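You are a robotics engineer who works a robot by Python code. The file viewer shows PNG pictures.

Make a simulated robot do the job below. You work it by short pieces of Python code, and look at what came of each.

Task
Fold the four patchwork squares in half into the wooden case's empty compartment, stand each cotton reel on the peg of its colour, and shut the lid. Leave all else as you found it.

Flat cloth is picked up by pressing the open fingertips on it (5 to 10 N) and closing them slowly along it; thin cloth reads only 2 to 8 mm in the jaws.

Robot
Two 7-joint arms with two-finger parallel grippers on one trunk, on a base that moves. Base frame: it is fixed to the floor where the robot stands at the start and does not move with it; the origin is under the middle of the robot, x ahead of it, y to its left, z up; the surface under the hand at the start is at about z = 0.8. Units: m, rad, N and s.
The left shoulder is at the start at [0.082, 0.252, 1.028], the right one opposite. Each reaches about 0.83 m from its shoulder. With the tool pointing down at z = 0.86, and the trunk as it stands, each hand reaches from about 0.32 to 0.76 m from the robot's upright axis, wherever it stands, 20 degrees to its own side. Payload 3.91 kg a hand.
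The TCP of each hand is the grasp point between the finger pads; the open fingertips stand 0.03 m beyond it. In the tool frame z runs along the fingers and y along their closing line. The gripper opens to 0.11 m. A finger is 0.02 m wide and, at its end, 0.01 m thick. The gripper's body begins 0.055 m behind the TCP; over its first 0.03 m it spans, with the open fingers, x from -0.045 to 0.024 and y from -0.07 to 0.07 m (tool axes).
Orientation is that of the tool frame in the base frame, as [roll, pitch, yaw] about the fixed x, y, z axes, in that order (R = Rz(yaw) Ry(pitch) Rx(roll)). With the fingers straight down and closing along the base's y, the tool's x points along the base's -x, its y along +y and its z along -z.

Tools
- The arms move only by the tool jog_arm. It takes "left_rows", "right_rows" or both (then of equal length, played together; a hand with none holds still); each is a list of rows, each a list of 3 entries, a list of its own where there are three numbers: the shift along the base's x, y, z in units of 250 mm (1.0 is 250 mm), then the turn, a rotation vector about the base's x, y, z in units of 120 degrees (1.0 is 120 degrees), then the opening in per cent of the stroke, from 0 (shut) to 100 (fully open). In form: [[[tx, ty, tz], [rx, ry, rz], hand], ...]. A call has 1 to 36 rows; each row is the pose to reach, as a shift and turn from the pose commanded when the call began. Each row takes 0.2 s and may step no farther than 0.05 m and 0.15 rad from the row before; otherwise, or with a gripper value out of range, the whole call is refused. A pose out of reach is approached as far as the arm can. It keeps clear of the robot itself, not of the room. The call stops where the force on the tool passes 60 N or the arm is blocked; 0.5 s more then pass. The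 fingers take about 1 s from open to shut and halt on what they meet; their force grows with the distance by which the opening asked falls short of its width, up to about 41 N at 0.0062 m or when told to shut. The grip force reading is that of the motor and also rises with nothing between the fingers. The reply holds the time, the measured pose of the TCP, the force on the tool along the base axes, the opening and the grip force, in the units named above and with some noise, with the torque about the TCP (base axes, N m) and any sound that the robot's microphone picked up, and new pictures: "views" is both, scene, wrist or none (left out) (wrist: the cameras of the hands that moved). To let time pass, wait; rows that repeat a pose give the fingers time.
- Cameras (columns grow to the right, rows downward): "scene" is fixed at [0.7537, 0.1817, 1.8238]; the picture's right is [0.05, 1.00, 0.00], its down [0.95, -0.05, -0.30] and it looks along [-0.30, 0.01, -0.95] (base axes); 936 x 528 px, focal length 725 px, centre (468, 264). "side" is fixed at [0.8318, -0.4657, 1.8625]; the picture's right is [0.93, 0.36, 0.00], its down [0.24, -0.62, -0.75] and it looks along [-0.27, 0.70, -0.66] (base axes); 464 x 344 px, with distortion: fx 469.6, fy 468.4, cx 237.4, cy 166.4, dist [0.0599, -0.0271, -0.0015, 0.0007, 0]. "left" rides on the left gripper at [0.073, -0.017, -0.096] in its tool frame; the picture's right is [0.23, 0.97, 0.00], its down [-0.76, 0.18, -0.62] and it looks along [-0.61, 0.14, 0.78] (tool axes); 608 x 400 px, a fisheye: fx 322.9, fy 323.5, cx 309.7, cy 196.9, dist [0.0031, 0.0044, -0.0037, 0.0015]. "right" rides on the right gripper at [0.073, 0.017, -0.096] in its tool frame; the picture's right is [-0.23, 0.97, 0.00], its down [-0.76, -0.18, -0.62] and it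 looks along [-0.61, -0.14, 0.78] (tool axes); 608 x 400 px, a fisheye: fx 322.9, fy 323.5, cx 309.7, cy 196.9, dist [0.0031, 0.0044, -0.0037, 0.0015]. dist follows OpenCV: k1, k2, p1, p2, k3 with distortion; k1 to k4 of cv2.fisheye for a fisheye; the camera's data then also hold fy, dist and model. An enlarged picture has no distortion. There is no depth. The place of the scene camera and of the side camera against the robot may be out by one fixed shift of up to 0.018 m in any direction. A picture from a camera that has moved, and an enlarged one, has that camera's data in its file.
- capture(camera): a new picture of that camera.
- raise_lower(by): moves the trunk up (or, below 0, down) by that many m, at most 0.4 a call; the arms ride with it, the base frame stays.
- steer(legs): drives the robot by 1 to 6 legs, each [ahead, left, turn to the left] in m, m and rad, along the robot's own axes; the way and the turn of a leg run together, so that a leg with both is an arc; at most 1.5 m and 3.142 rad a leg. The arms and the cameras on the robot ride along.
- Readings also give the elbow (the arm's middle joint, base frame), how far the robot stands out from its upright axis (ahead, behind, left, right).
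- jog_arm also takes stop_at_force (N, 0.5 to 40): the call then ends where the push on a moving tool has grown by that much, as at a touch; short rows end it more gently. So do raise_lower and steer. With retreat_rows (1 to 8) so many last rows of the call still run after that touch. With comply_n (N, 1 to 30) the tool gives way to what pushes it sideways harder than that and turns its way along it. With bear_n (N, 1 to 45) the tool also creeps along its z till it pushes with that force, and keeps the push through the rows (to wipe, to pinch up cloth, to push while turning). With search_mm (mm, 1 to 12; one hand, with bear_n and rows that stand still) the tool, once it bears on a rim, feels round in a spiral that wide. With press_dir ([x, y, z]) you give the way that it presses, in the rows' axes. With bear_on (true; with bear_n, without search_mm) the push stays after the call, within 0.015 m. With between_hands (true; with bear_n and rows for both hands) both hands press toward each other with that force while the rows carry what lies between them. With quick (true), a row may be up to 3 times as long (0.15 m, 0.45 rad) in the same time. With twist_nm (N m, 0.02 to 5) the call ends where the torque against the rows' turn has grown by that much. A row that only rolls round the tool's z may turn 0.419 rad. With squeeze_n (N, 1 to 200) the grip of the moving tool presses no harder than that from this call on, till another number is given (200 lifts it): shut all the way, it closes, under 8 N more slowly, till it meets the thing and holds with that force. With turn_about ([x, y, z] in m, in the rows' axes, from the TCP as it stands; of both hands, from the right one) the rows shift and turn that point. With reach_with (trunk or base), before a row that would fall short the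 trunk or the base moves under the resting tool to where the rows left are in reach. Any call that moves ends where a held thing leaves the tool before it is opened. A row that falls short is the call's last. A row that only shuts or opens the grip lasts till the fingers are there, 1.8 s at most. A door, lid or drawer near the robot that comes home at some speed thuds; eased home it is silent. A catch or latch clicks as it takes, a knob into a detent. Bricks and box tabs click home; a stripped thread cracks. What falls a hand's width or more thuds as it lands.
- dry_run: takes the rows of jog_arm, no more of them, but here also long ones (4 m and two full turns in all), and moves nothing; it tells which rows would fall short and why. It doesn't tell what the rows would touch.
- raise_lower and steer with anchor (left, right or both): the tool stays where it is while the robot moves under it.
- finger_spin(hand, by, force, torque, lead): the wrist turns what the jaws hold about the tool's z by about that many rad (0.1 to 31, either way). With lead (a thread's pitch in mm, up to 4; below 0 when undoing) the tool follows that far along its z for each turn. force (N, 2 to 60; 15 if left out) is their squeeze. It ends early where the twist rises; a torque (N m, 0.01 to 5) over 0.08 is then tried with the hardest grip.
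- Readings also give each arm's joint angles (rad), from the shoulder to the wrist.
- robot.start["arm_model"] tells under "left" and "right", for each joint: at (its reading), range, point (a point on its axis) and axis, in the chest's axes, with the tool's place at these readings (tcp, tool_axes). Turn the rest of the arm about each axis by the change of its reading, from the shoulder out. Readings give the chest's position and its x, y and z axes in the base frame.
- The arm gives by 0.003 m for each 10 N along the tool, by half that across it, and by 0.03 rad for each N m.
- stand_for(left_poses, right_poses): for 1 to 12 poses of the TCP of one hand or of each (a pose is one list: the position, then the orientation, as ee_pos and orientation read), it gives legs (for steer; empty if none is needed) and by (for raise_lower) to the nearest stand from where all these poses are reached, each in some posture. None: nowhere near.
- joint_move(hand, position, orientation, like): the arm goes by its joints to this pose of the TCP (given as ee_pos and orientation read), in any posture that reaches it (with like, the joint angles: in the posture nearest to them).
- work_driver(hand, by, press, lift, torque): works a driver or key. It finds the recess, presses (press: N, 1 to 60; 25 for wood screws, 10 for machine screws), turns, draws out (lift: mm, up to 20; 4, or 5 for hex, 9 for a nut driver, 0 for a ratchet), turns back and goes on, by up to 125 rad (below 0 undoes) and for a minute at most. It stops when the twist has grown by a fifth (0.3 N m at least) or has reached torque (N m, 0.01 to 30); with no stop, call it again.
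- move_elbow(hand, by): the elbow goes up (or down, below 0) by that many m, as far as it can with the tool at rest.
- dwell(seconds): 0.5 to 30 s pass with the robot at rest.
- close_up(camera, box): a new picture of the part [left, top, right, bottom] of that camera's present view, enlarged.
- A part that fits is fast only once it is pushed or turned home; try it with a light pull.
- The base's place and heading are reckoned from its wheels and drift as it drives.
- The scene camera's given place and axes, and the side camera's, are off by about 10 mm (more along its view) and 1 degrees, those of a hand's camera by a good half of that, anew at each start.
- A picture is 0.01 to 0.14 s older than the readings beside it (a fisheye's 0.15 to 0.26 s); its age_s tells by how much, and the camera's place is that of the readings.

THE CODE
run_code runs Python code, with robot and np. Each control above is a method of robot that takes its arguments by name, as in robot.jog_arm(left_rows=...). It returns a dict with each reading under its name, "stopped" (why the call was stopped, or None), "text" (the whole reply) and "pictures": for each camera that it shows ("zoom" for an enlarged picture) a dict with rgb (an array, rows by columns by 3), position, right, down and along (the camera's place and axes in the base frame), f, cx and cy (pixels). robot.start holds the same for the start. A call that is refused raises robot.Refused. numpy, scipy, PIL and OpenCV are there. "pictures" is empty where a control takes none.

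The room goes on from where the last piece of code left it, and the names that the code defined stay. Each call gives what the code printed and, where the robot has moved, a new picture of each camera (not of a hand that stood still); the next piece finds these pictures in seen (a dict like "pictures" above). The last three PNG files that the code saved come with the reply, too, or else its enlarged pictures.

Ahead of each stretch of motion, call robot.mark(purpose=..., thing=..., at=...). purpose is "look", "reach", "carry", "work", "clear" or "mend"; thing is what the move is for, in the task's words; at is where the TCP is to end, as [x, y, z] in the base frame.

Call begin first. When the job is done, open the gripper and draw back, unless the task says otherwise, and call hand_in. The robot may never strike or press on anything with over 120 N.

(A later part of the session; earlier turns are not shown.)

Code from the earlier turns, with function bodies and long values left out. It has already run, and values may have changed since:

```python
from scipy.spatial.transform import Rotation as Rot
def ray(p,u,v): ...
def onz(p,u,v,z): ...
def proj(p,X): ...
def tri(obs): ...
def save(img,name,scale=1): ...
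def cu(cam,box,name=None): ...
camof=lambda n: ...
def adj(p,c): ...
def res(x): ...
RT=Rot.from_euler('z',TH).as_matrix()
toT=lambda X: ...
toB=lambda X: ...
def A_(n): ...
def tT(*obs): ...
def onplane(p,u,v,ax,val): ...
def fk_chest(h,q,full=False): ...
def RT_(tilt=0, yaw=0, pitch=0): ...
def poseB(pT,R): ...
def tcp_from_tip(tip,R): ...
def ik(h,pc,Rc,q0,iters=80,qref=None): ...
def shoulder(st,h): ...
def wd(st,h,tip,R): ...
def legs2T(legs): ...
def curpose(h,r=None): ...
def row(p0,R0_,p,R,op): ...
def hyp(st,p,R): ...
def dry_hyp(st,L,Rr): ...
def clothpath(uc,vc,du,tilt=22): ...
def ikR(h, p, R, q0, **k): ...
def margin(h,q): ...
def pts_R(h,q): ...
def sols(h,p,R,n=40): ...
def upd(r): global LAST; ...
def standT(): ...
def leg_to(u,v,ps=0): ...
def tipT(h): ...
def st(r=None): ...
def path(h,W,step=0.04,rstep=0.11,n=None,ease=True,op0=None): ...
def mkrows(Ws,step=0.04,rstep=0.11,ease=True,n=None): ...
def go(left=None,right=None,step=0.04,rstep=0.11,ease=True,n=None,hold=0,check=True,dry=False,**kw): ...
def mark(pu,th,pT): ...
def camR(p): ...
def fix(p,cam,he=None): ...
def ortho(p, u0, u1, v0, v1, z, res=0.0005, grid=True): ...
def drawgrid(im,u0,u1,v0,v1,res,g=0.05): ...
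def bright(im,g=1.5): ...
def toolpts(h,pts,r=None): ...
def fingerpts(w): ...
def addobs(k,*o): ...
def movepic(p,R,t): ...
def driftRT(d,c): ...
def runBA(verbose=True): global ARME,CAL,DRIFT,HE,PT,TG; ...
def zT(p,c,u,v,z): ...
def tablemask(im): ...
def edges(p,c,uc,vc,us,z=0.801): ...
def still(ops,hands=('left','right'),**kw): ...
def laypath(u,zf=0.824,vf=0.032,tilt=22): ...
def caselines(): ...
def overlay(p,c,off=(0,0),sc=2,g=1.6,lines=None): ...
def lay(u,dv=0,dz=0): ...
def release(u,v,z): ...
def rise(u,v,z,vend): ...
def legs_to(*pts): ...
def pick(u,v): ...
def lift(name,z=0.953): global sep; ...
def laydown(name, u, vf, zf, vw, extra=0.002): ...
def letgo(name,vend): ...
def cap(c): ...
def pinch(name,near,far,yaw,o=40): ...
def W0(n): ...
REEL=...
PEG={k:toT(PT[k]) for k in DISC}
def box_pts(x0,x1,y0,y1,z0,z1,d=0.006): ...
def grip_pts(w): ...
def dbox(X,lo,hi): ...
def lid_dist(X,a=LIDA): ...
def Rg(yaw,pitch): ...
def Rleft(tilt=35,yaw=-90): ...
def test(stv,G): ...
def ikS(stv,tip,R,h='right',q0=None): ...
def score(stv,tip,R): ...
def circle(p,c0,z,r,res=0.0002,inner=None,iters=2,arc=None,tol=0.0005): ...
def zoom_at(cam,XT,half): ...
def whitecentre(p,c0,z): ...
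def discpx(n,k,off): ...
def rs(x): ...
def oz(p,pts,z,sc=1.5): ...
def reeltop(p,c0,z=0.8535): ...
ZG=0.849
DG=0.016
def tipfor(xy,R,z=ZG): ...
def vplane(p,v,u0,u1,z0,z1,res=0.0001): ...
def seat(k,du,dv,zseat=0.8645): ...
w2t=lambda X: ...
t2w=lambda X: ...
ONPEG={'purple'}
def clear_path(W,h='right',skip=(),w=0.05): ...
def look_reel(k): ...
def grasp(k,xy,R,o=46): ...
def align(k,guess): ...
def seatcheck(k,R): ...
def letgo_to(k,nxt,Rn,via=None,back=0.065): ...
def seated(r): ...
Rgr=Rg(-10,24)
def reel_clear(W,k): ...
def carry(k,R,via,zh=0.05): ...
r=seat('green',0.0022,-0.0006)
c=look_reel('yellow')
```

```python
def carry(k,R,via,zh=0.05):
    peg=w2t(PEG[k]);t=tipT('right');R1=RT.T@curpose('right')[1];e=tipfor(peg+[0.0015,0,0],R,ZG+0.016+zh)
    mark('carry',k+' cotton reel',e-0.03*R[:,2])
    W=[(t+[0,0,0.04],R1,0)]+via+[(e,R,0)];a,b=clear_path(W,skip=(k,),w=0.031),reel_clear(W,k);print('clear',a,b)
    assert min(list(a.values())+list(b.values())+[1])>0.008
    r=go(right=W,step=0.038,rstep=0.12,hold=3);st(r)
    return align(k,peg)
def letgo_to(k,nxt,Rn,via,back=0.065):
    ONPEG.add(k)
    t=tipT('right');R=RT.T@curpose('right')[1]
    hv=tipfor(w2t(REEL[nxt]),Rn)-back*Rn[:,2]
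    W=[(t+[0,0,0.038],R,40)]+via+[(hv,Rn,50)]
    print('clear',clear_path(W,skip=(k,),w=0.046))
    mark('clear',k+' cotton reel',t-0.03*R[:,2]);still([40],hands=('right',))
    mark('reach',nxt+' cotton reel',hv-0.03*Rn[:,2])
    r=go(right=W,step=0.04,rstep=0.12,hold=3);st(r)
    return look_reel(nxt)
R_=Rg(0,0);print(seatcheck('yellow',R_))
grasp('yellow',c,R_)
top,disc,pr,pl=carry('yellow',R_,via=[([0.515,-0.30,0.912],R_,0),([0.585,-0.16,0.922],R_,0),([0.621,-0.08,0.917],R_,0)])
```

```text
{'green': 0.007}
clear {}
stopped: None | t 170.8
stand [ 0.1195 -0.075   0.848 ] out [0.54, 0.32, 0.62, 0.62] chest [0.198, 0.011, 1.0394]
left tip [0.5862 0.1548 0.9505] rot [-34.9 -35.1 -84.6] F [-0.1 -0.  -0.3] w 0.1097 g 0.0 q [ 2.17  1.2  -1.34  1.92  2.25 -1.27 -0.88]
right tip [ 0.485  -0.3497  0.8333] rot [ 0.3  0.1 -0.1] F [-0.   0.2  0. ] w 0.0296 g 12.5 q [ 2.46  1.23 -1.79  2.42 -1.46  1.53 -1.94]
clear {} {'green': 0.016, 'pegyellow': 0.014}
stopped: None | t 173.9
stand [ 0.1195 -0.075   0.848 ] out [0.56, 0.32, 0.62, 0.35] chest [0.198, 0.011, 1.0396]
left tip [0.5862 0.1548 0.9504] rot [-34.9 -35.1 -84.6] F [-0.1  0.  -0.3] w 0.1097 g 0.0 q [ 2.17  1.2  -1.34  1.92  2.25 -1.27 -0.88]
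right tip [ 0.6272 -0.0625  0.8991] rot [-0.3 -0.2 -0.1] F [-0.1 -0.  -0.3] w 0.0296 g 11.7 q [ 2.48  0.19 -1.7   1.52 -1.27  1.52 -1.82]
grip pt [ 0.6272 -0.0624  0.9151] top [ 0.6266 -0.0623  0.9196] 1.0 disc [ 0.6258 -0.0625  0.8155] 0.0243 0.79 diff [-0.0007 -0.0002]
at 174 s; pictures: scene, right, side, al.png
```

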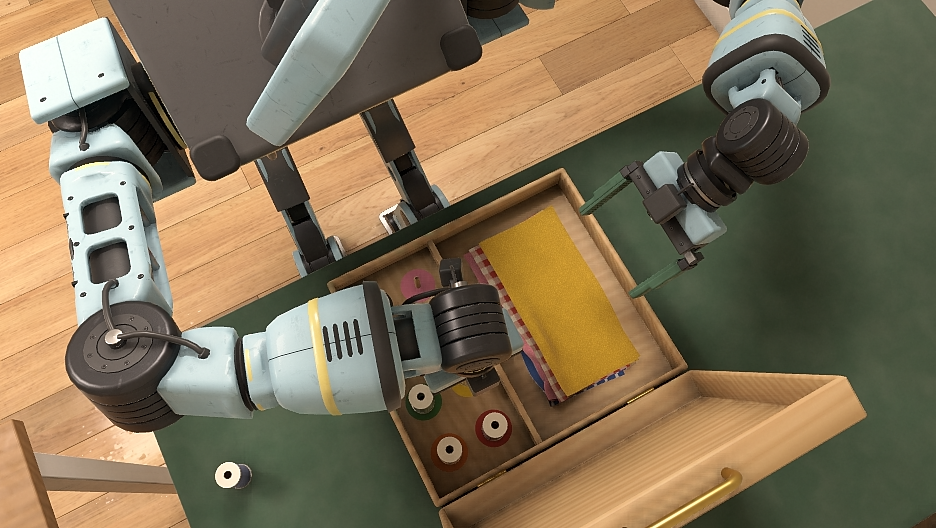

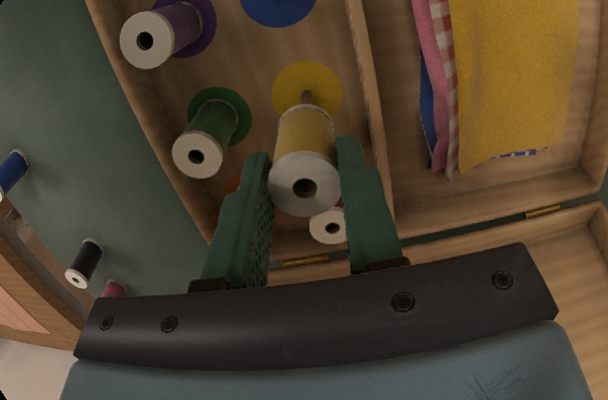

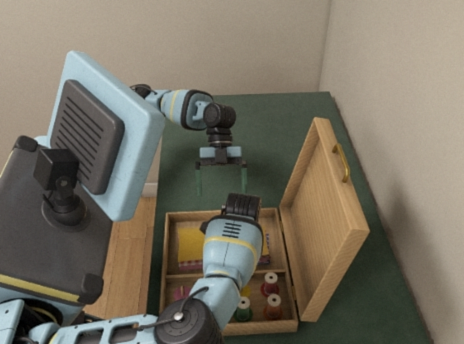

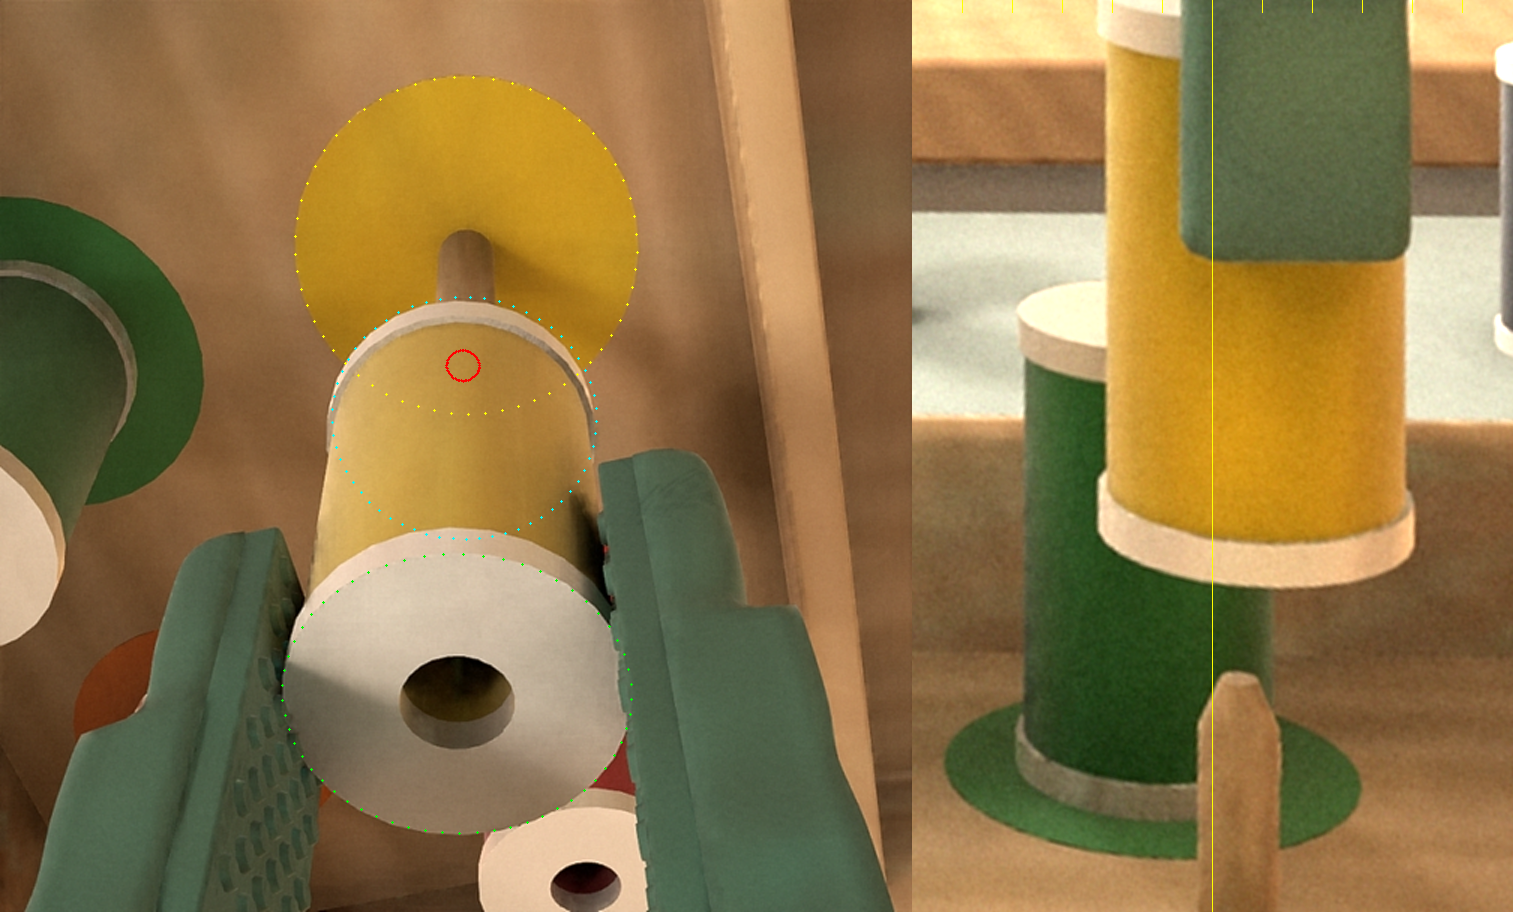

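```python
r=seat('yellow',-0.0015,0.0)
assert seated(r)
c=letgo_to('yellow','blue',R_,via=[([0.622,-0.13,0.903],R_,44),([0.612,-0.30,0.905],R_,50)])
```

```text
stopped: None | t 176.4
stand [ 0.1195 -0.075   0.848 ] out [0.55, 0.32, 0.62, 0.35] chest [0.1979, 0.0109, 1.0397]
left tip [0.5861 0.1549 0.9505] rot [-34.9 -35.1 -84.6] F [-0.3  0.  -0.2] w 0.1097 g 0.1 q [ 2.17  1.2  -1.34  1.92  2.25 -1.27 -0.88]
right tip [ 0.6255 -0.0626  0.8488] rot [-0.3 -0.3 -0.1] F [ 0.5 -0.2  2.4] w 0.0296 g 12.6 q [ 2.4   0.19 -1.74  1.57 -1.35  1.45 -1.78]
clear {'case': 0.022, 'green': 0.012}
stopped: None | t 179.9
stand [ 0.1195 -0.075   0.848 ] out [0.54, 0.32, 0.62, 0.6] chest [0.198, 0.011, 1.0391]
left tip [0.5863 0.1549 0.9505] rot [-34.9 -35.1 -84.6] F [-0.3  0.  -0.2] w 0.1097 g 0.0 q [ 2.18  1.2  -1.34  1.92  2.25 -1.27 -0.88]
right tip [ 0.6081 -0.3849  0.8979] rot [ 0.1 -0.1 -0.1] F [0.2 0.1 0.1] w 0.0537 g 0.0 q [ 2.54  1.06 -1.76  1.92 -1.36  1.64 -2.28]
blue (array([ 0.6042, -0.3851,  0.8535]), np.float64(0.005078640164902108), 1.0) expected [ 0.6078 -0.3845  0.8543]
at 180 s; pictures: scene, right, side, b.png, reel.png
```

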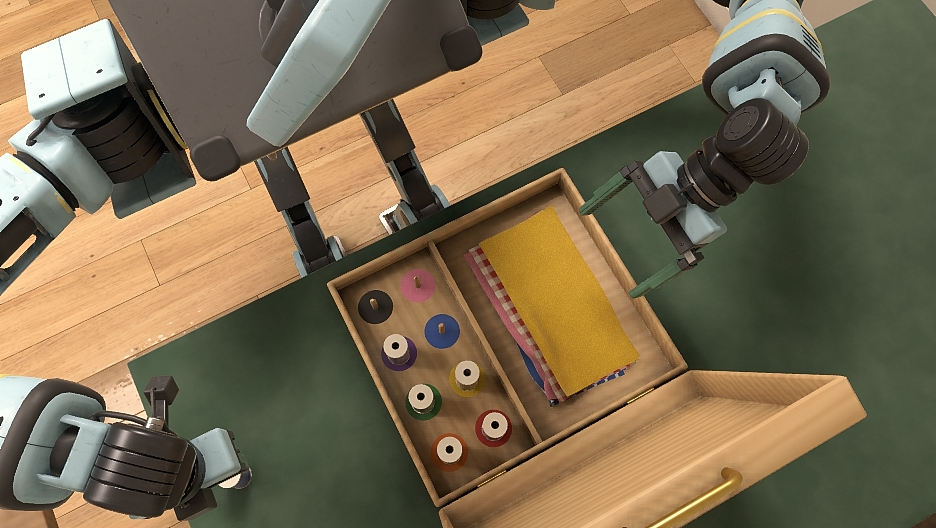

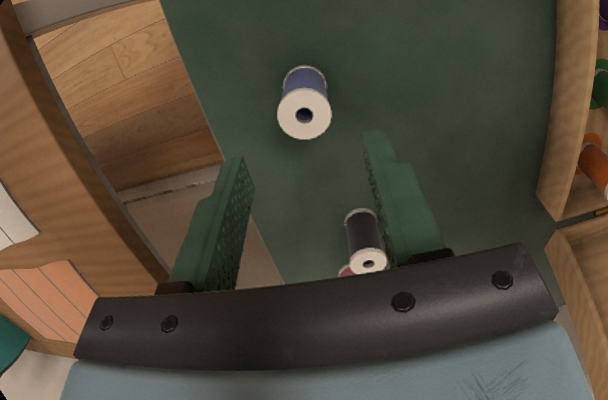

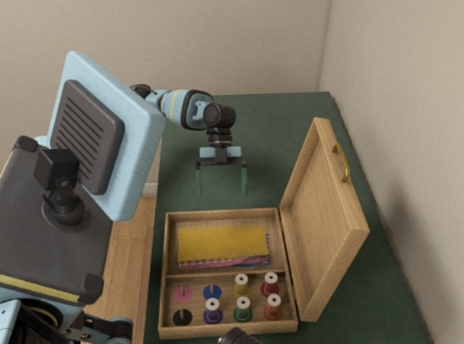

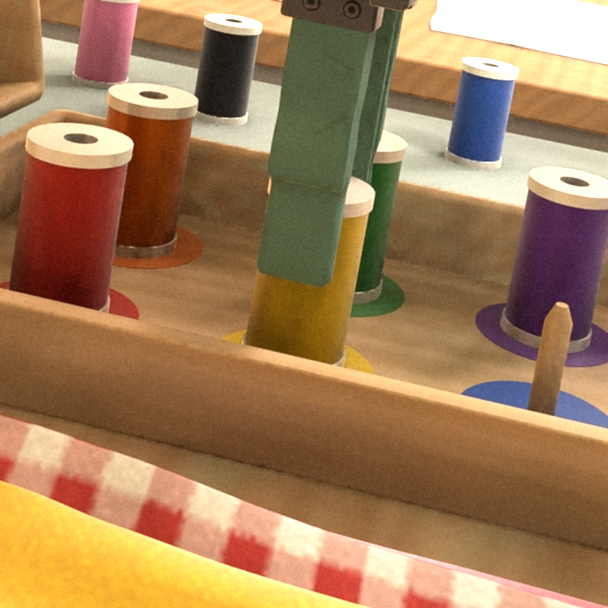

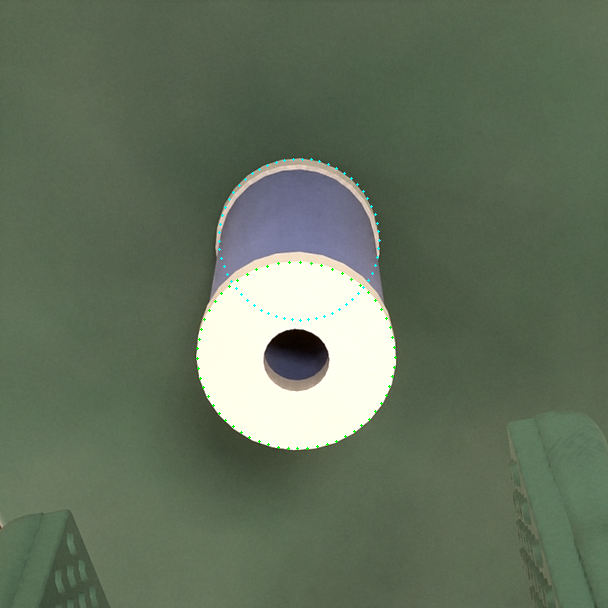

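```python
grasp('blue',c,R_)
top,disc,pr,pl=carry('blue',R_,via=[([0.596,-0.33,0.912],R_,0),([0.567,-0.17,0.922],R_,0),([0.554,-0.085,0.918],R_,0)])
```

```text
clear {}
stopped: None | t 183.7
stand [ 0.1195 -0.075   0.848 ] out [0.54, 0.32, 0.62, 0.61] chest [0.1981, 0.011, 1.0391]
left tip [0.5862 0.1548 0.9505] rot [-34.9 -35.1 -84.6] F [-0.2 -0.  -0.2] w 0.1097 g 0.1 q [ 2.18  1.2  -1.34  1.92  2.25 -1.27 -0.88]
right tip [ 0.6037 -0.385   0.8332] rot [-0.4  0.1  0.5] F [-0.1  0.   0.1] w 0.0296 g 12.3 q [ 2.42  1.09 -1.8   1.97 -1.47  1.52 -2.26]
clear {} {'purple': 0.016, 'pegblue': 0.014}
stopped: None | t 186.8
stand [ 0.1195 -0.075   0.848 ] out [0.54, 0.32, 0.62, 0.36] chest [0.198, 0.011, 1.0394]
left tip [0.5862 0.1548 0.9505] rot [-34.9 -35.1 -84.6] F [ 0.  -0.1 -0.5] w 0.1097 g 0.0 q [ 2.17  1.2  -1.34  1.92  2.25 -1.27 -0.88]
right tip [ 0.5538 -0.0648  0.8988] rot [0.3 0.2 0. ] F [ 0.3  0.1 -0.1] w 0.0296 g 11.8 q [ 2.52  0.25 -1.68  1.81 -1.24  1.47 -1.6 ]
grip pt [ 0.5539 -0.0648  0.9148] top [ 0.5541 -0.0649  0.9193] 1.0 disc [ 0.5516 -0.0644  0.8155] 0.0243 0.81 diff [-0.0026  0.0004]
at 187 s; pictures: scene, right, side, al.png
```

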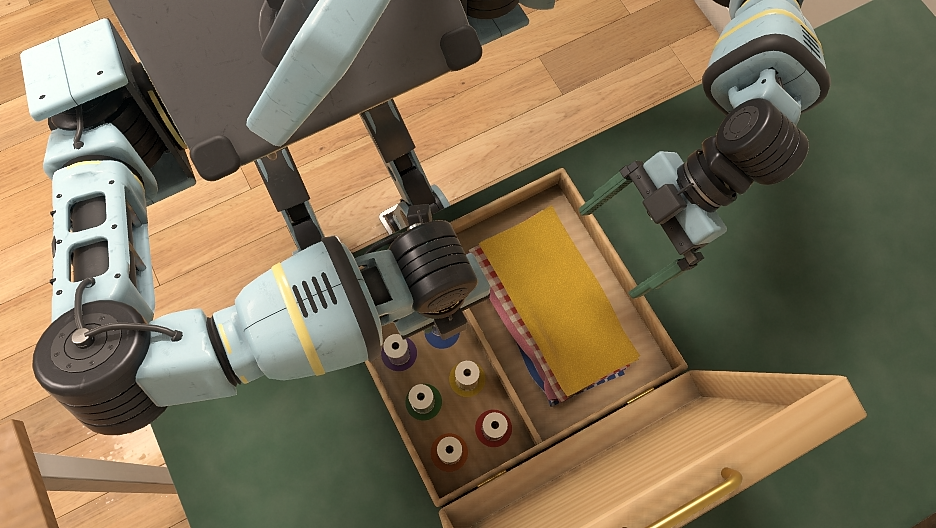

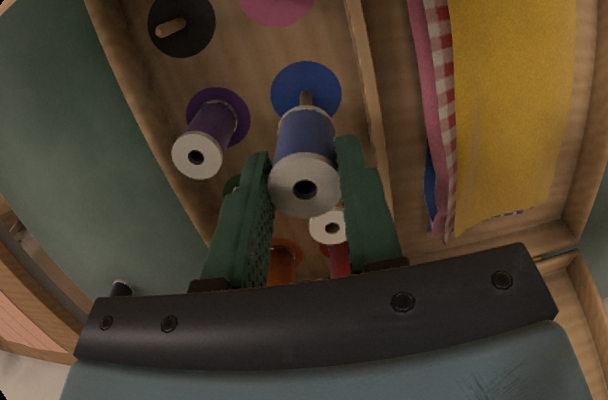

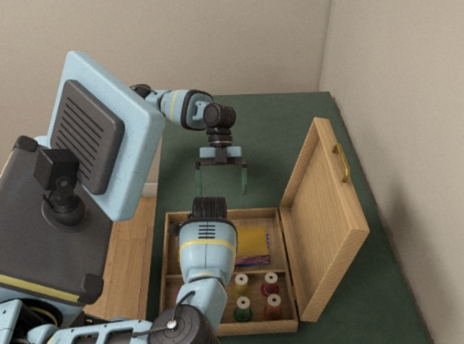

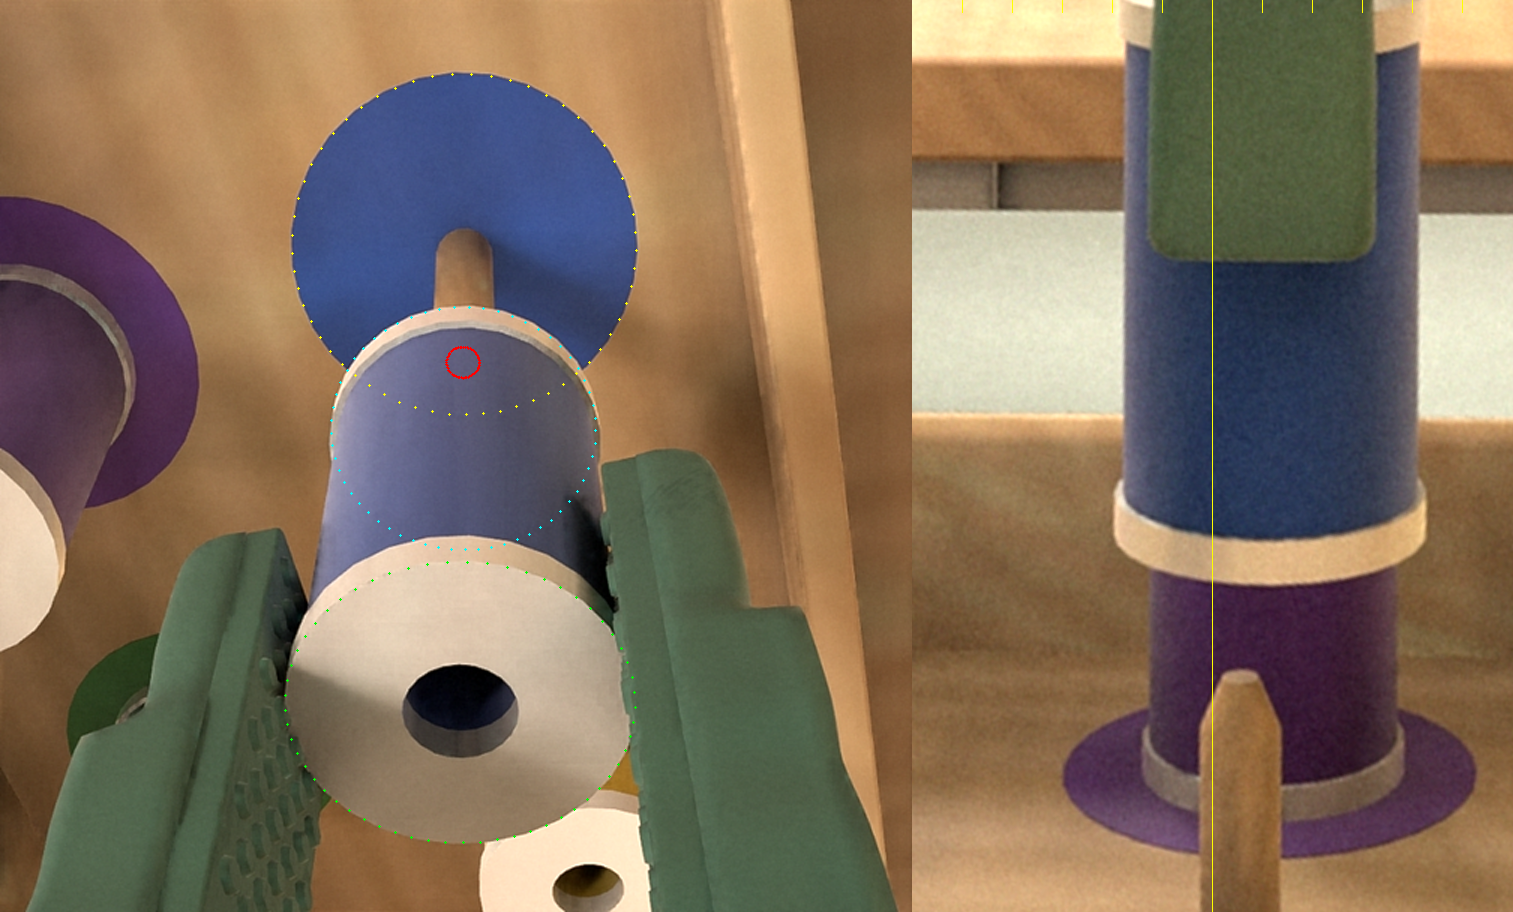

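```python
r=seat('blue',-0.0028,0.0003)
assert seated(r)
Rpk=Rg(-15,10)
c=letgo_to('blue','pink',Rpk,via=[([0.58,-0.13,0.905],Rg(-2,1),44),([0.71,-0.32,0.91],Rg(-10,7),50)])
```

```text
stopped: None | t 189.3
stand [ 0.1195 -0.075   0.848 ] out [0.54, 0.32, 0.62, 0.36] chest [0.198, 0.0109, 1.0398]
left tip [0.5862 0.1548 0.9504] rot [-34.9 -35.1 -84.6] F [-0.1 -0.4 -0.5] w 0.1097 g 0.0 q [ 2.17  1.2  -1.34  1.92  2.24 -1.27 -0.88]
right tip [ 0.5504 -0.064   0.8487] rot [0.4 0.2 0. ] F [ 0.1 -0.  -0.2] w 0.0296 g 12.3 q [ 2.45  0.24 -1.75  1.85 -1.33  1.38 -1.57]
clear {'case': 0.022, 'purple': 0.012}
stopped: None | t 193.3
stand [ 0.1195 -0.075   0.848 ] out [0.72, 0.32, 0.62, 0.49] chest [0.198, 0.0109, 1.0402]
left tip [0.5862 0.1548 0.9505] rot [-34.9 -35.1 -84.6] F [-0.3 -0.2 -0.7] w 0.1097 g 0.2 q [ 2.17  1.2  -1.34  1.92  2.24 -1.27 -0.88]
right tip [ 0.8129 -0.3767  0.8969] rot [ -1.6  -9.8 -15. ] F [0.  0.  0.1] w 0.0556 g 0.0 q [ 2.42  0.6  -1.79  1.09 -1.47  1.48 -2.39]
pink (array([ 0.8203, -0.3802,  0.8535]), np.float64(0.005083889814570818), 1.0) expected [ 0.8208 -0.3785  0.8543]
at 193 s; pictures: scene, right, side, b.png, reel.png
```

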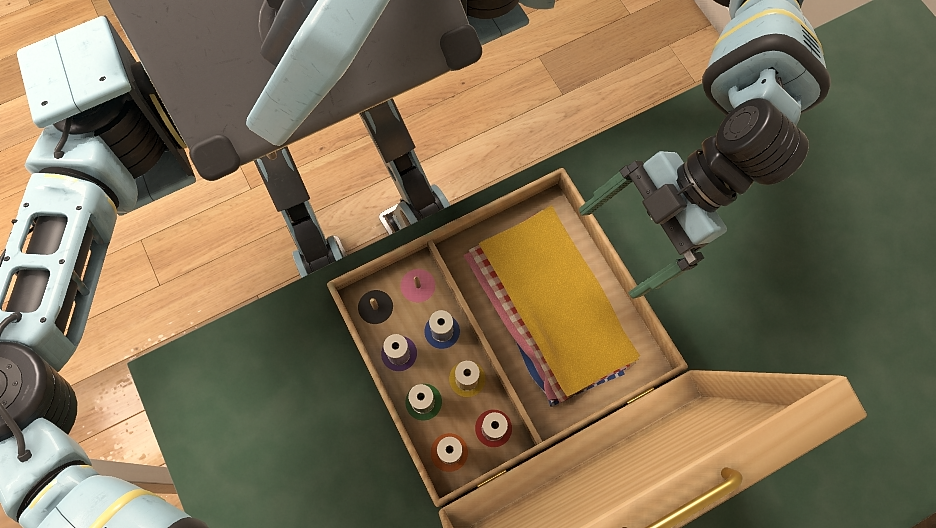

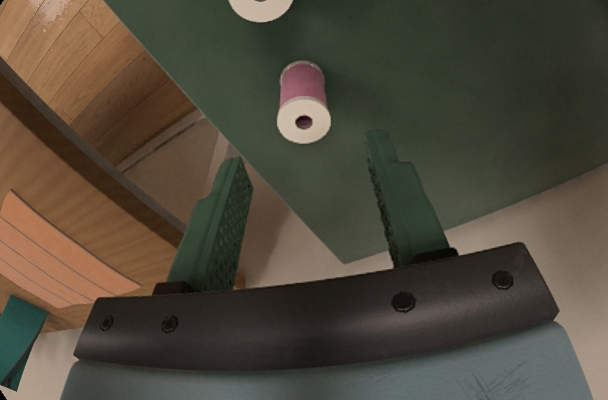

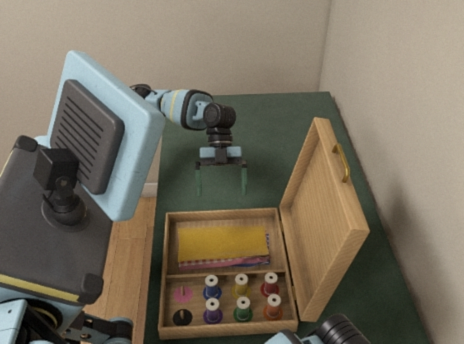

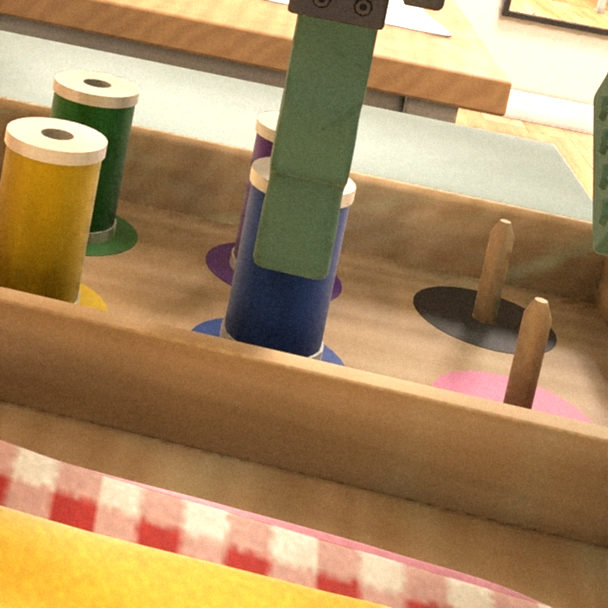

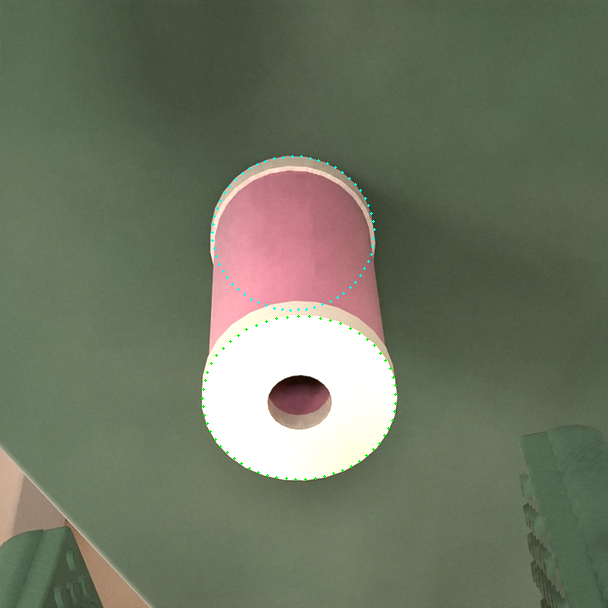

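```python
R2=Rg(0,10)
grasp('pink',c,Rpk)
top,disc,pr,pl=carry('pink',R2,via=[([0.80,-0.37,0.905],Rg(-14,10),0),([0.60,-0.25,0.92],Rg(-6,10),0),([0.495,-0.13,0.912],Rg(-1,10),0)])
```

```text
clear {}
stopped: None | t 196.7
stand [ 0.1195 -0.075   0.848 ] out [0.73, 0.32, 0.62, 0.49] chest [0.198, 0.0109, 1.0404]
left tip [0.5862 0.1548 0.9504] rot [-34.9 -35.1 -84.6] F [-0.1 -0.2 -0.6] w 0.1097 g 0.2 q [ 2.17  1.2  -1.34  1.92  2.24 -1.27 -0.88]
right tip [ 0.8227 -0.3806  0.8331] rot [ -1.   -9.9 -15. ] F [ 0.5 -0.2  0.1] w 0.0303 g 12.1 q [ 2.33  0.59 -1.83  1.06 -1.48  1.36 -2.4 ]
clear {} {'pegpink': 0.014}
stopped: None | t 200.7
stand [ 0.1195 -0.075   0.848 ] out [0.54, 0.32, 0.62, 0.36] chest [0.1981, 0.011, 1.0397]
left tip [0.5862 0.1548 0.9505] rot [-34.9 -35.1 -84.6] F [-0.2 -0.1 -0.2] w 0.1097 g 0.1 q [ 2.17  1.2  -1.34  1.92  2.25 -1.27 -0.88]
right tip [ 0.4826 -0.0669  0.8993] rot [  0.2 -10.4   0. ] F [ 0.  -0.2  0. ] w 0.0303 g 12.6 q [ 2.63  0.22 -1.66  2.14 -1.36  1.4  -1.24]
grip pt [ 0.4798 -0.0669  0.915 ] top [ 0.4793 -0.0669  0.9195] 1.0 disc [ 0.4781 -0.0662  0.8155] 0.0243 0.83 diff [-0.0012  0.0007]
at 201 s; pictures: scene, right, side, al.png
```

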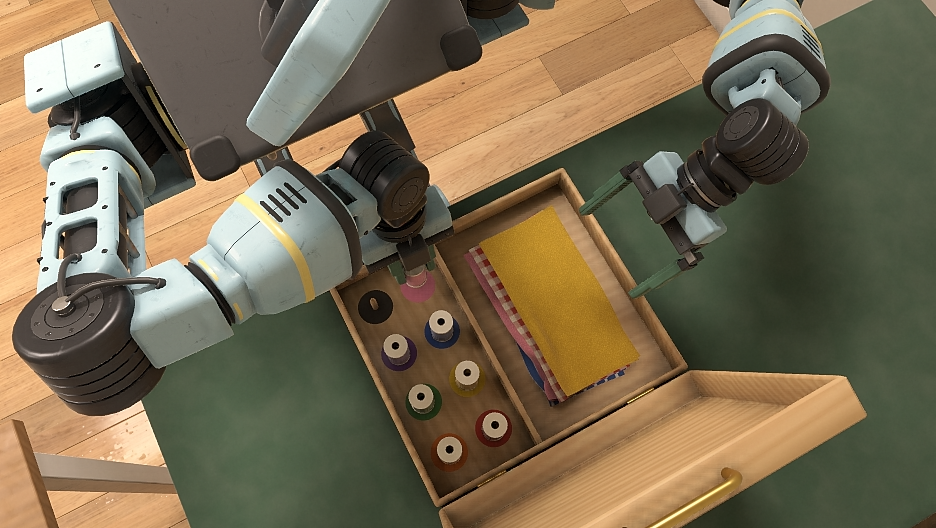

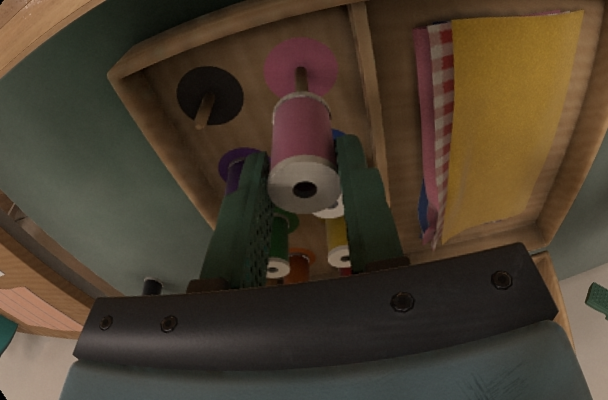

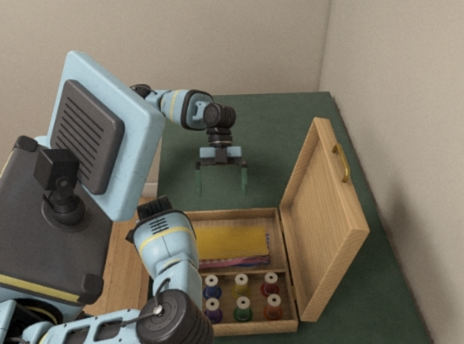

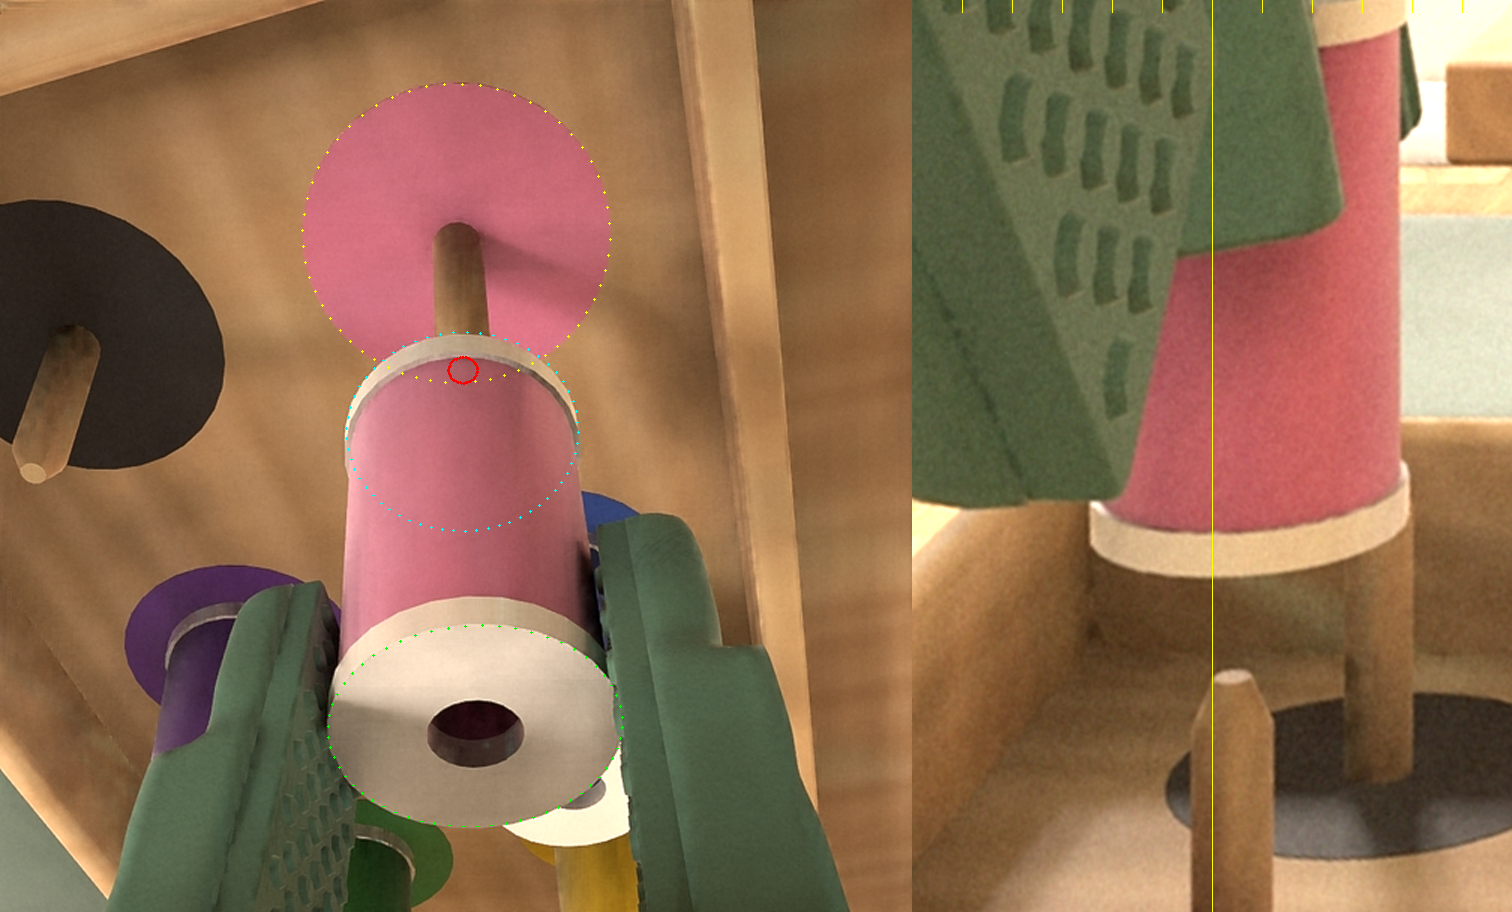

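```python
r=seat('pink',-0.0014,0.0006)
assert seated(r)
Rbk=Rg(-10,0)
c=letgo_to('pink','black',Rbk,via=[([0.51,-0.13,0.905],Rg(-1,9),44),([0.65,-0.29,0.91],Rg(-7,3),50)])
```

```text
stopped: None | t 203.2
stand [ 0.1195 -0.075   0.848 ] out [0.54, 0.32, 0.62, 0.36] chest [0.1982, 0.011, 1.0388]
left tip [0.5862 0.1548 0.9505] rot [-34.9 -35.1 -84.6] F [-0.  -0.1 -0.4] w 0.1097 g 0.0 q [ 2.18  1.2  -1.34  1.92  2.25 -1.27 -0.88]
right tip [ 0.4813 -0.0658  0.8494] rot [  0.2 -10.4   0. ] F [ 0.1  0.  -0.2] w 0.0303 g 12.8 q [ 2.56  0.19 -1.76  2.17 -1.48  1.33 -1.18]
clear {'case': 0.022}
stopped: None | t 207.0
stand [ 0.1195 -0.075   0.848 ] out [0.67, 0.32, 0.62, 0.51] chest [0.1982, 0.0111, 1.0392]
left tip [0.5863 0.155  0.9504] rot [-34.9 -35.1 -84.6] F [-0.1 -0.3 -0.3] w 0.1097 g 0.0 q [ 2.18  1.2  -1.34  1.92  2.25 -1.27 -0.88]
right tip [ 0.7448 -0.361   0.8974] rot [ -0.4   0.2 -10. ] F [-0.2 -0.  -0.2] w 0.0536 g 0.2 q [ 2.45  0.68 -1.78  1.28 -1.35  1.61 -2.37]
black (array([ 0.7434, -0.3619,  0.8535]), np.float64(0.005071479272974697), 1.0) expected [ 0.7449 -0.3611  0.8543]
at 207 s; pictures: scene, right, side, b.png, reel.png
```

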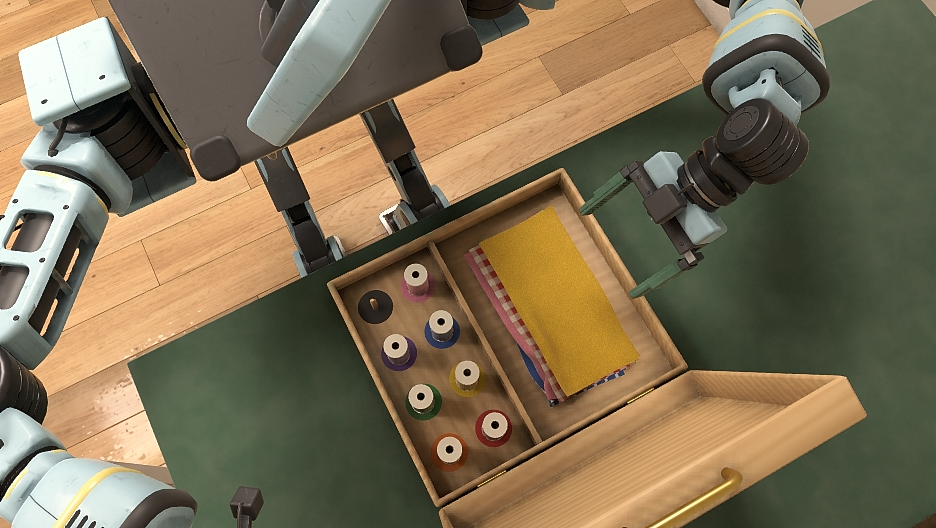

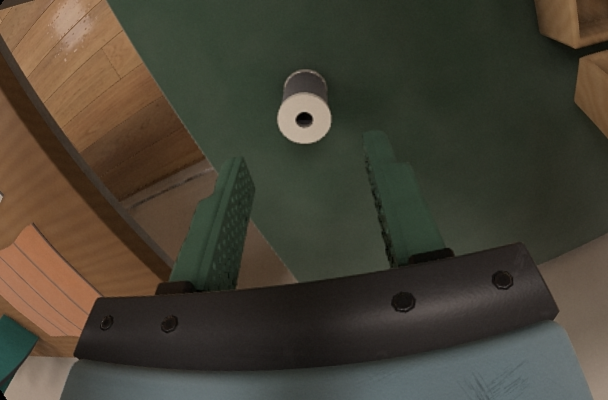

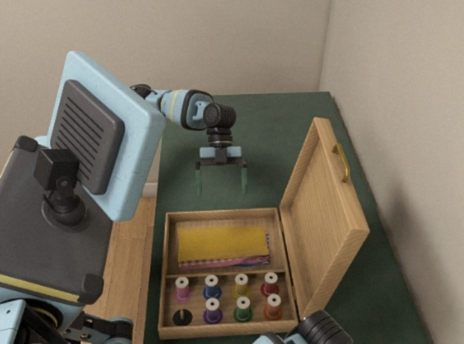

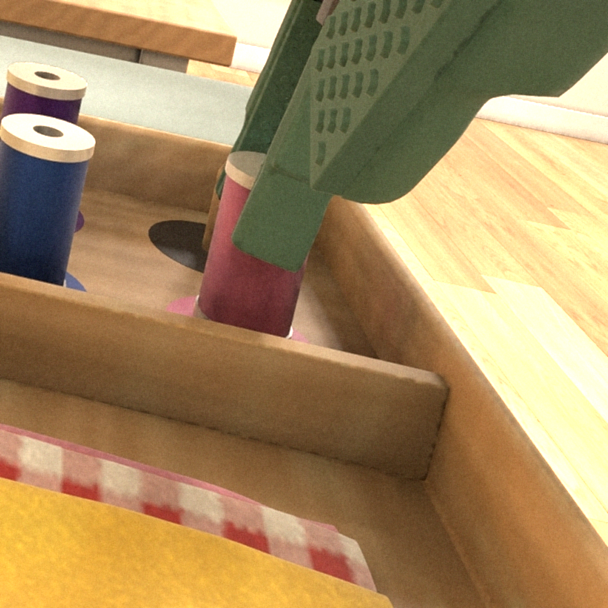

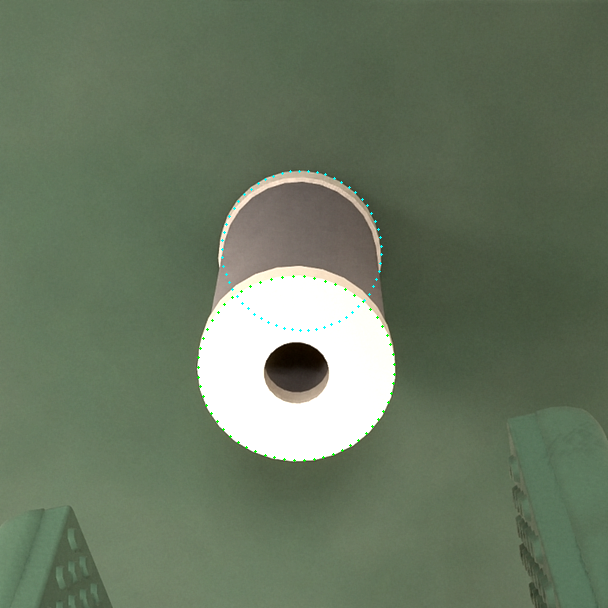

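```python
grasp('black',c,Rbk)
top,disc,pr,pl=carry('black',R_,via=[([0.70,-0.335,0.895],Rg(-9,0),0),([0.53,-0.21,0.905],Rg(-2,0),0)])
```

```text
clear {}
stopped: None | t 210.4
stand [ 0.1195 -0.075   0.848 ] out [0.67, 0.32, 0.62, 0.52] chest [0.1982, 0.0111, 1.0401]
left tip [0.5862 0.1548 0.9505] rot [-34.9 -35.1 -84.6] F [-0.1 -0.2 -0.4] w 0.1097 g 0.0 q [ 2.17  1.2  -1.34  1.92  2.24 -1.27 -0.88]
right tip [ 0.7429 -0.3623  0.8333] rot [  0.4  -0.  -10.1] F [0. 0. 0.] w 0.0302 g 11.6 q [ 2.36  0.71 -1.82  1.34 -1.4   1.48 -2.35]
clear {} {'pegblack': 0.014}
stopped: None | t 213.5
stand [ 0.1195 -0.075   0.848 ] out [0.54, 0.32, 0.62, 0.43] chest [0.1984, 0.0112, 1.039]
left tip [0.5862 0.1548 0.9505] rot [-34.9 -35.1 -84.6] F [ 0.   0.  -0.4] w 0.1097 g 0.1 q [ 2.18  1.2  -1.34  1.92  2.25 -1.27 -0.88]
right tip [ 0.4806 -0.1325  0.8992] rot [-0.3  0.2 -0.4] F [-0.2  0.1 -0.4] w 0.0302 g 12.3 q [ 2.59  0.45 -1.68  2.18 -1.2   1.43 -1.44]
grip pt [ 0.4807 -0.1324  0.9152] top [ 0.4806 -0.1324  0.9197] 0.99 disc [ 0.4794 -0.1319  0.8155] 0.0243 0.77 diff [-0.0011  0.0005]
at 214 s; pictures: scene, right, side, al.png
```

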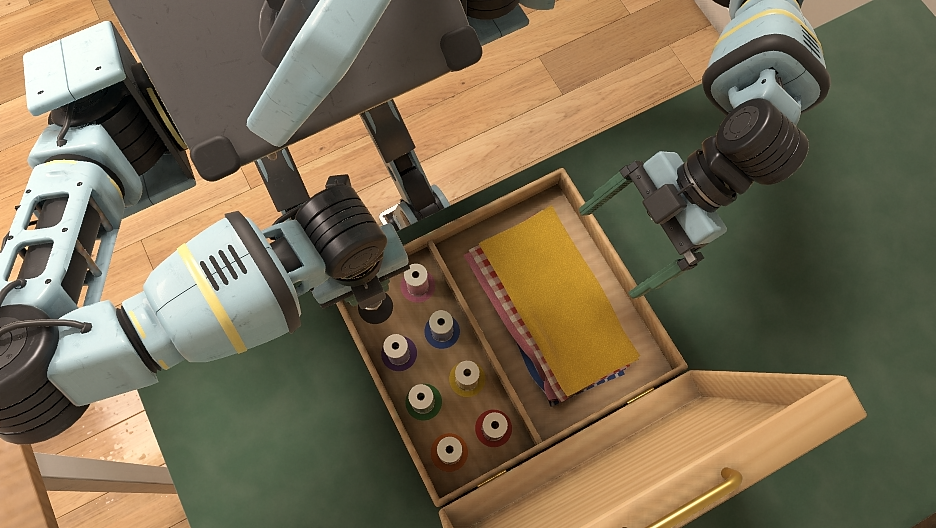

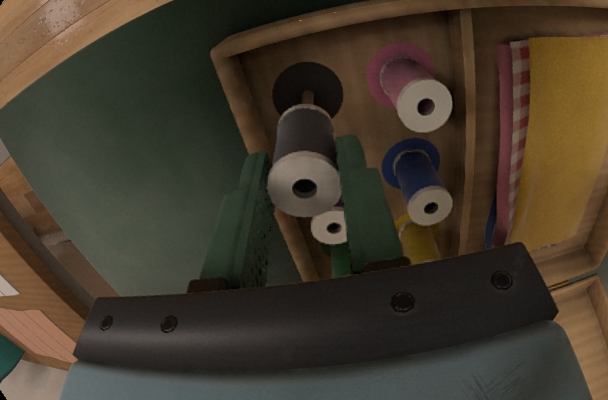

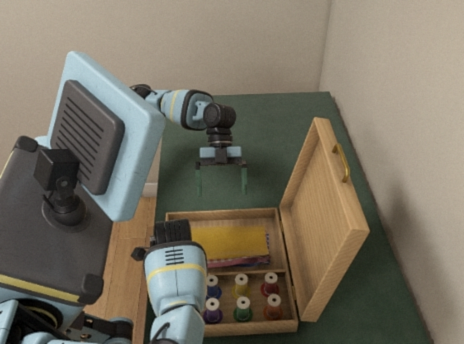

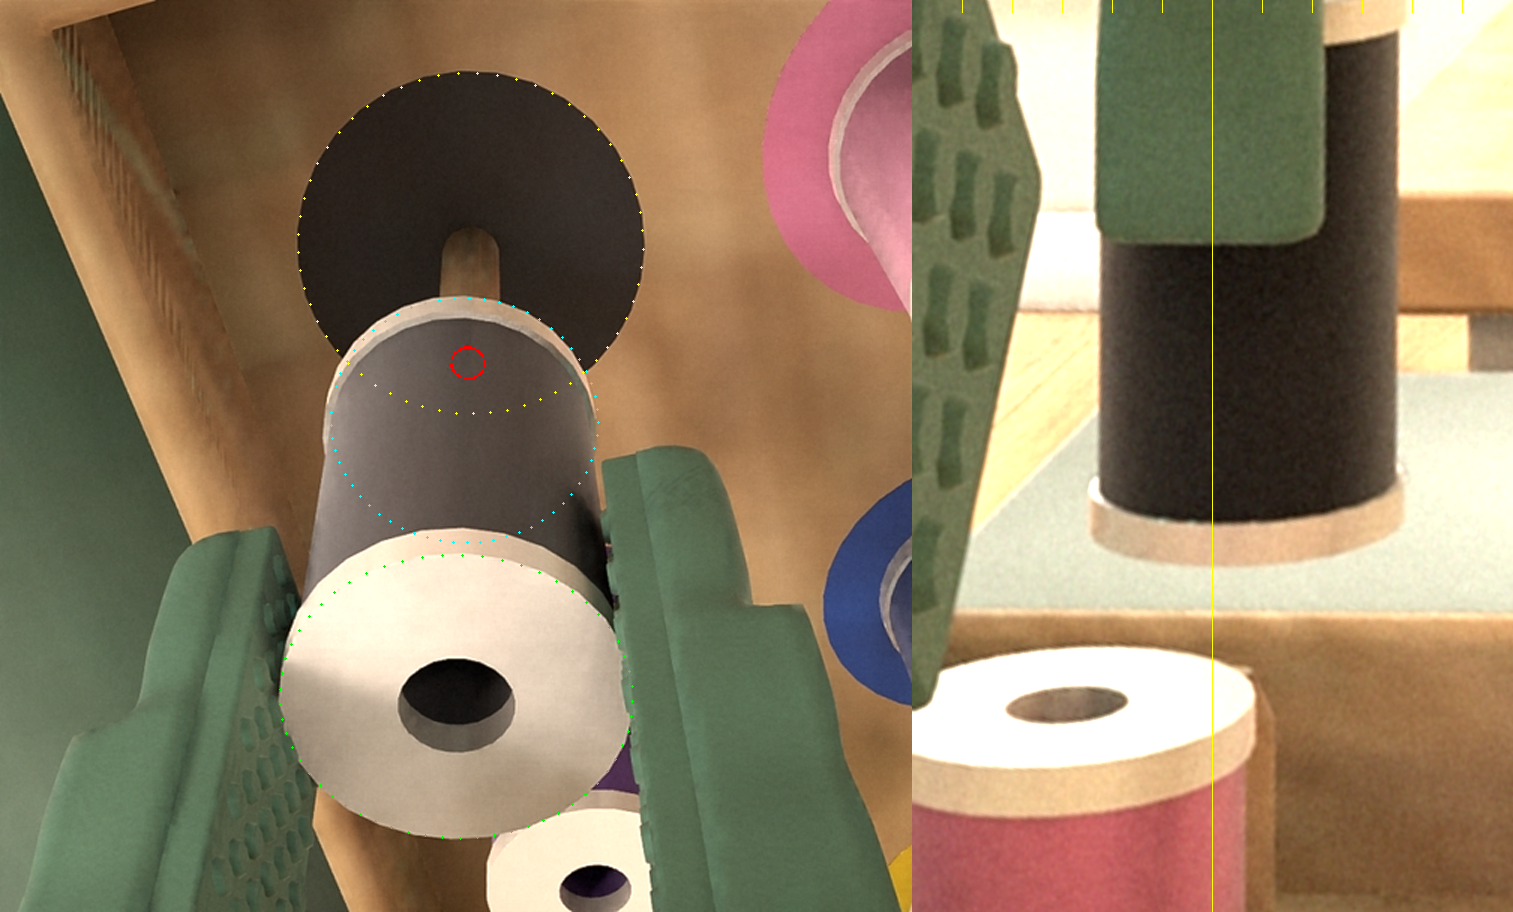

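```python
r=seat('black',-0.0012,0.0007)
assert seated(r)
p=cu('side',[320,130,370,195],'side11');save(bright(p['rgb'],1.3),'c.png',2)
p=cu('scene',[630,450,760,528],'scene11');save(p['rgb'],'d.png')
```

```text
stopped: None | t 216.0
stand [ 0.1195 -0.075   0.848 ] out [0.54, 0.32, 0.62, 0.43] chest [0.1979, 0.0109, 1.0398]
left tip [0.5862 0.1548 0.9505] rot [-34.9 -35.1 -84.6] F [ 0.1 -0.  -0.4] w 0.1097 g 0.1 q [ 2.17  1.2  -1.34  1.92  2.24 -1.27 -0.88]
right tip [ 0.48   -0.1313  0.8486] rot [-0.3  0.2 -0.4] F [ 0.5 -0.1  0.7] w 0.0302 g 12.4 q [ 2.51  0.43 -1.77  2.22 -1.34  1.35 -1.39]
at 216 s; pictures: scene, right, side, b.png, c.png, d.png
```

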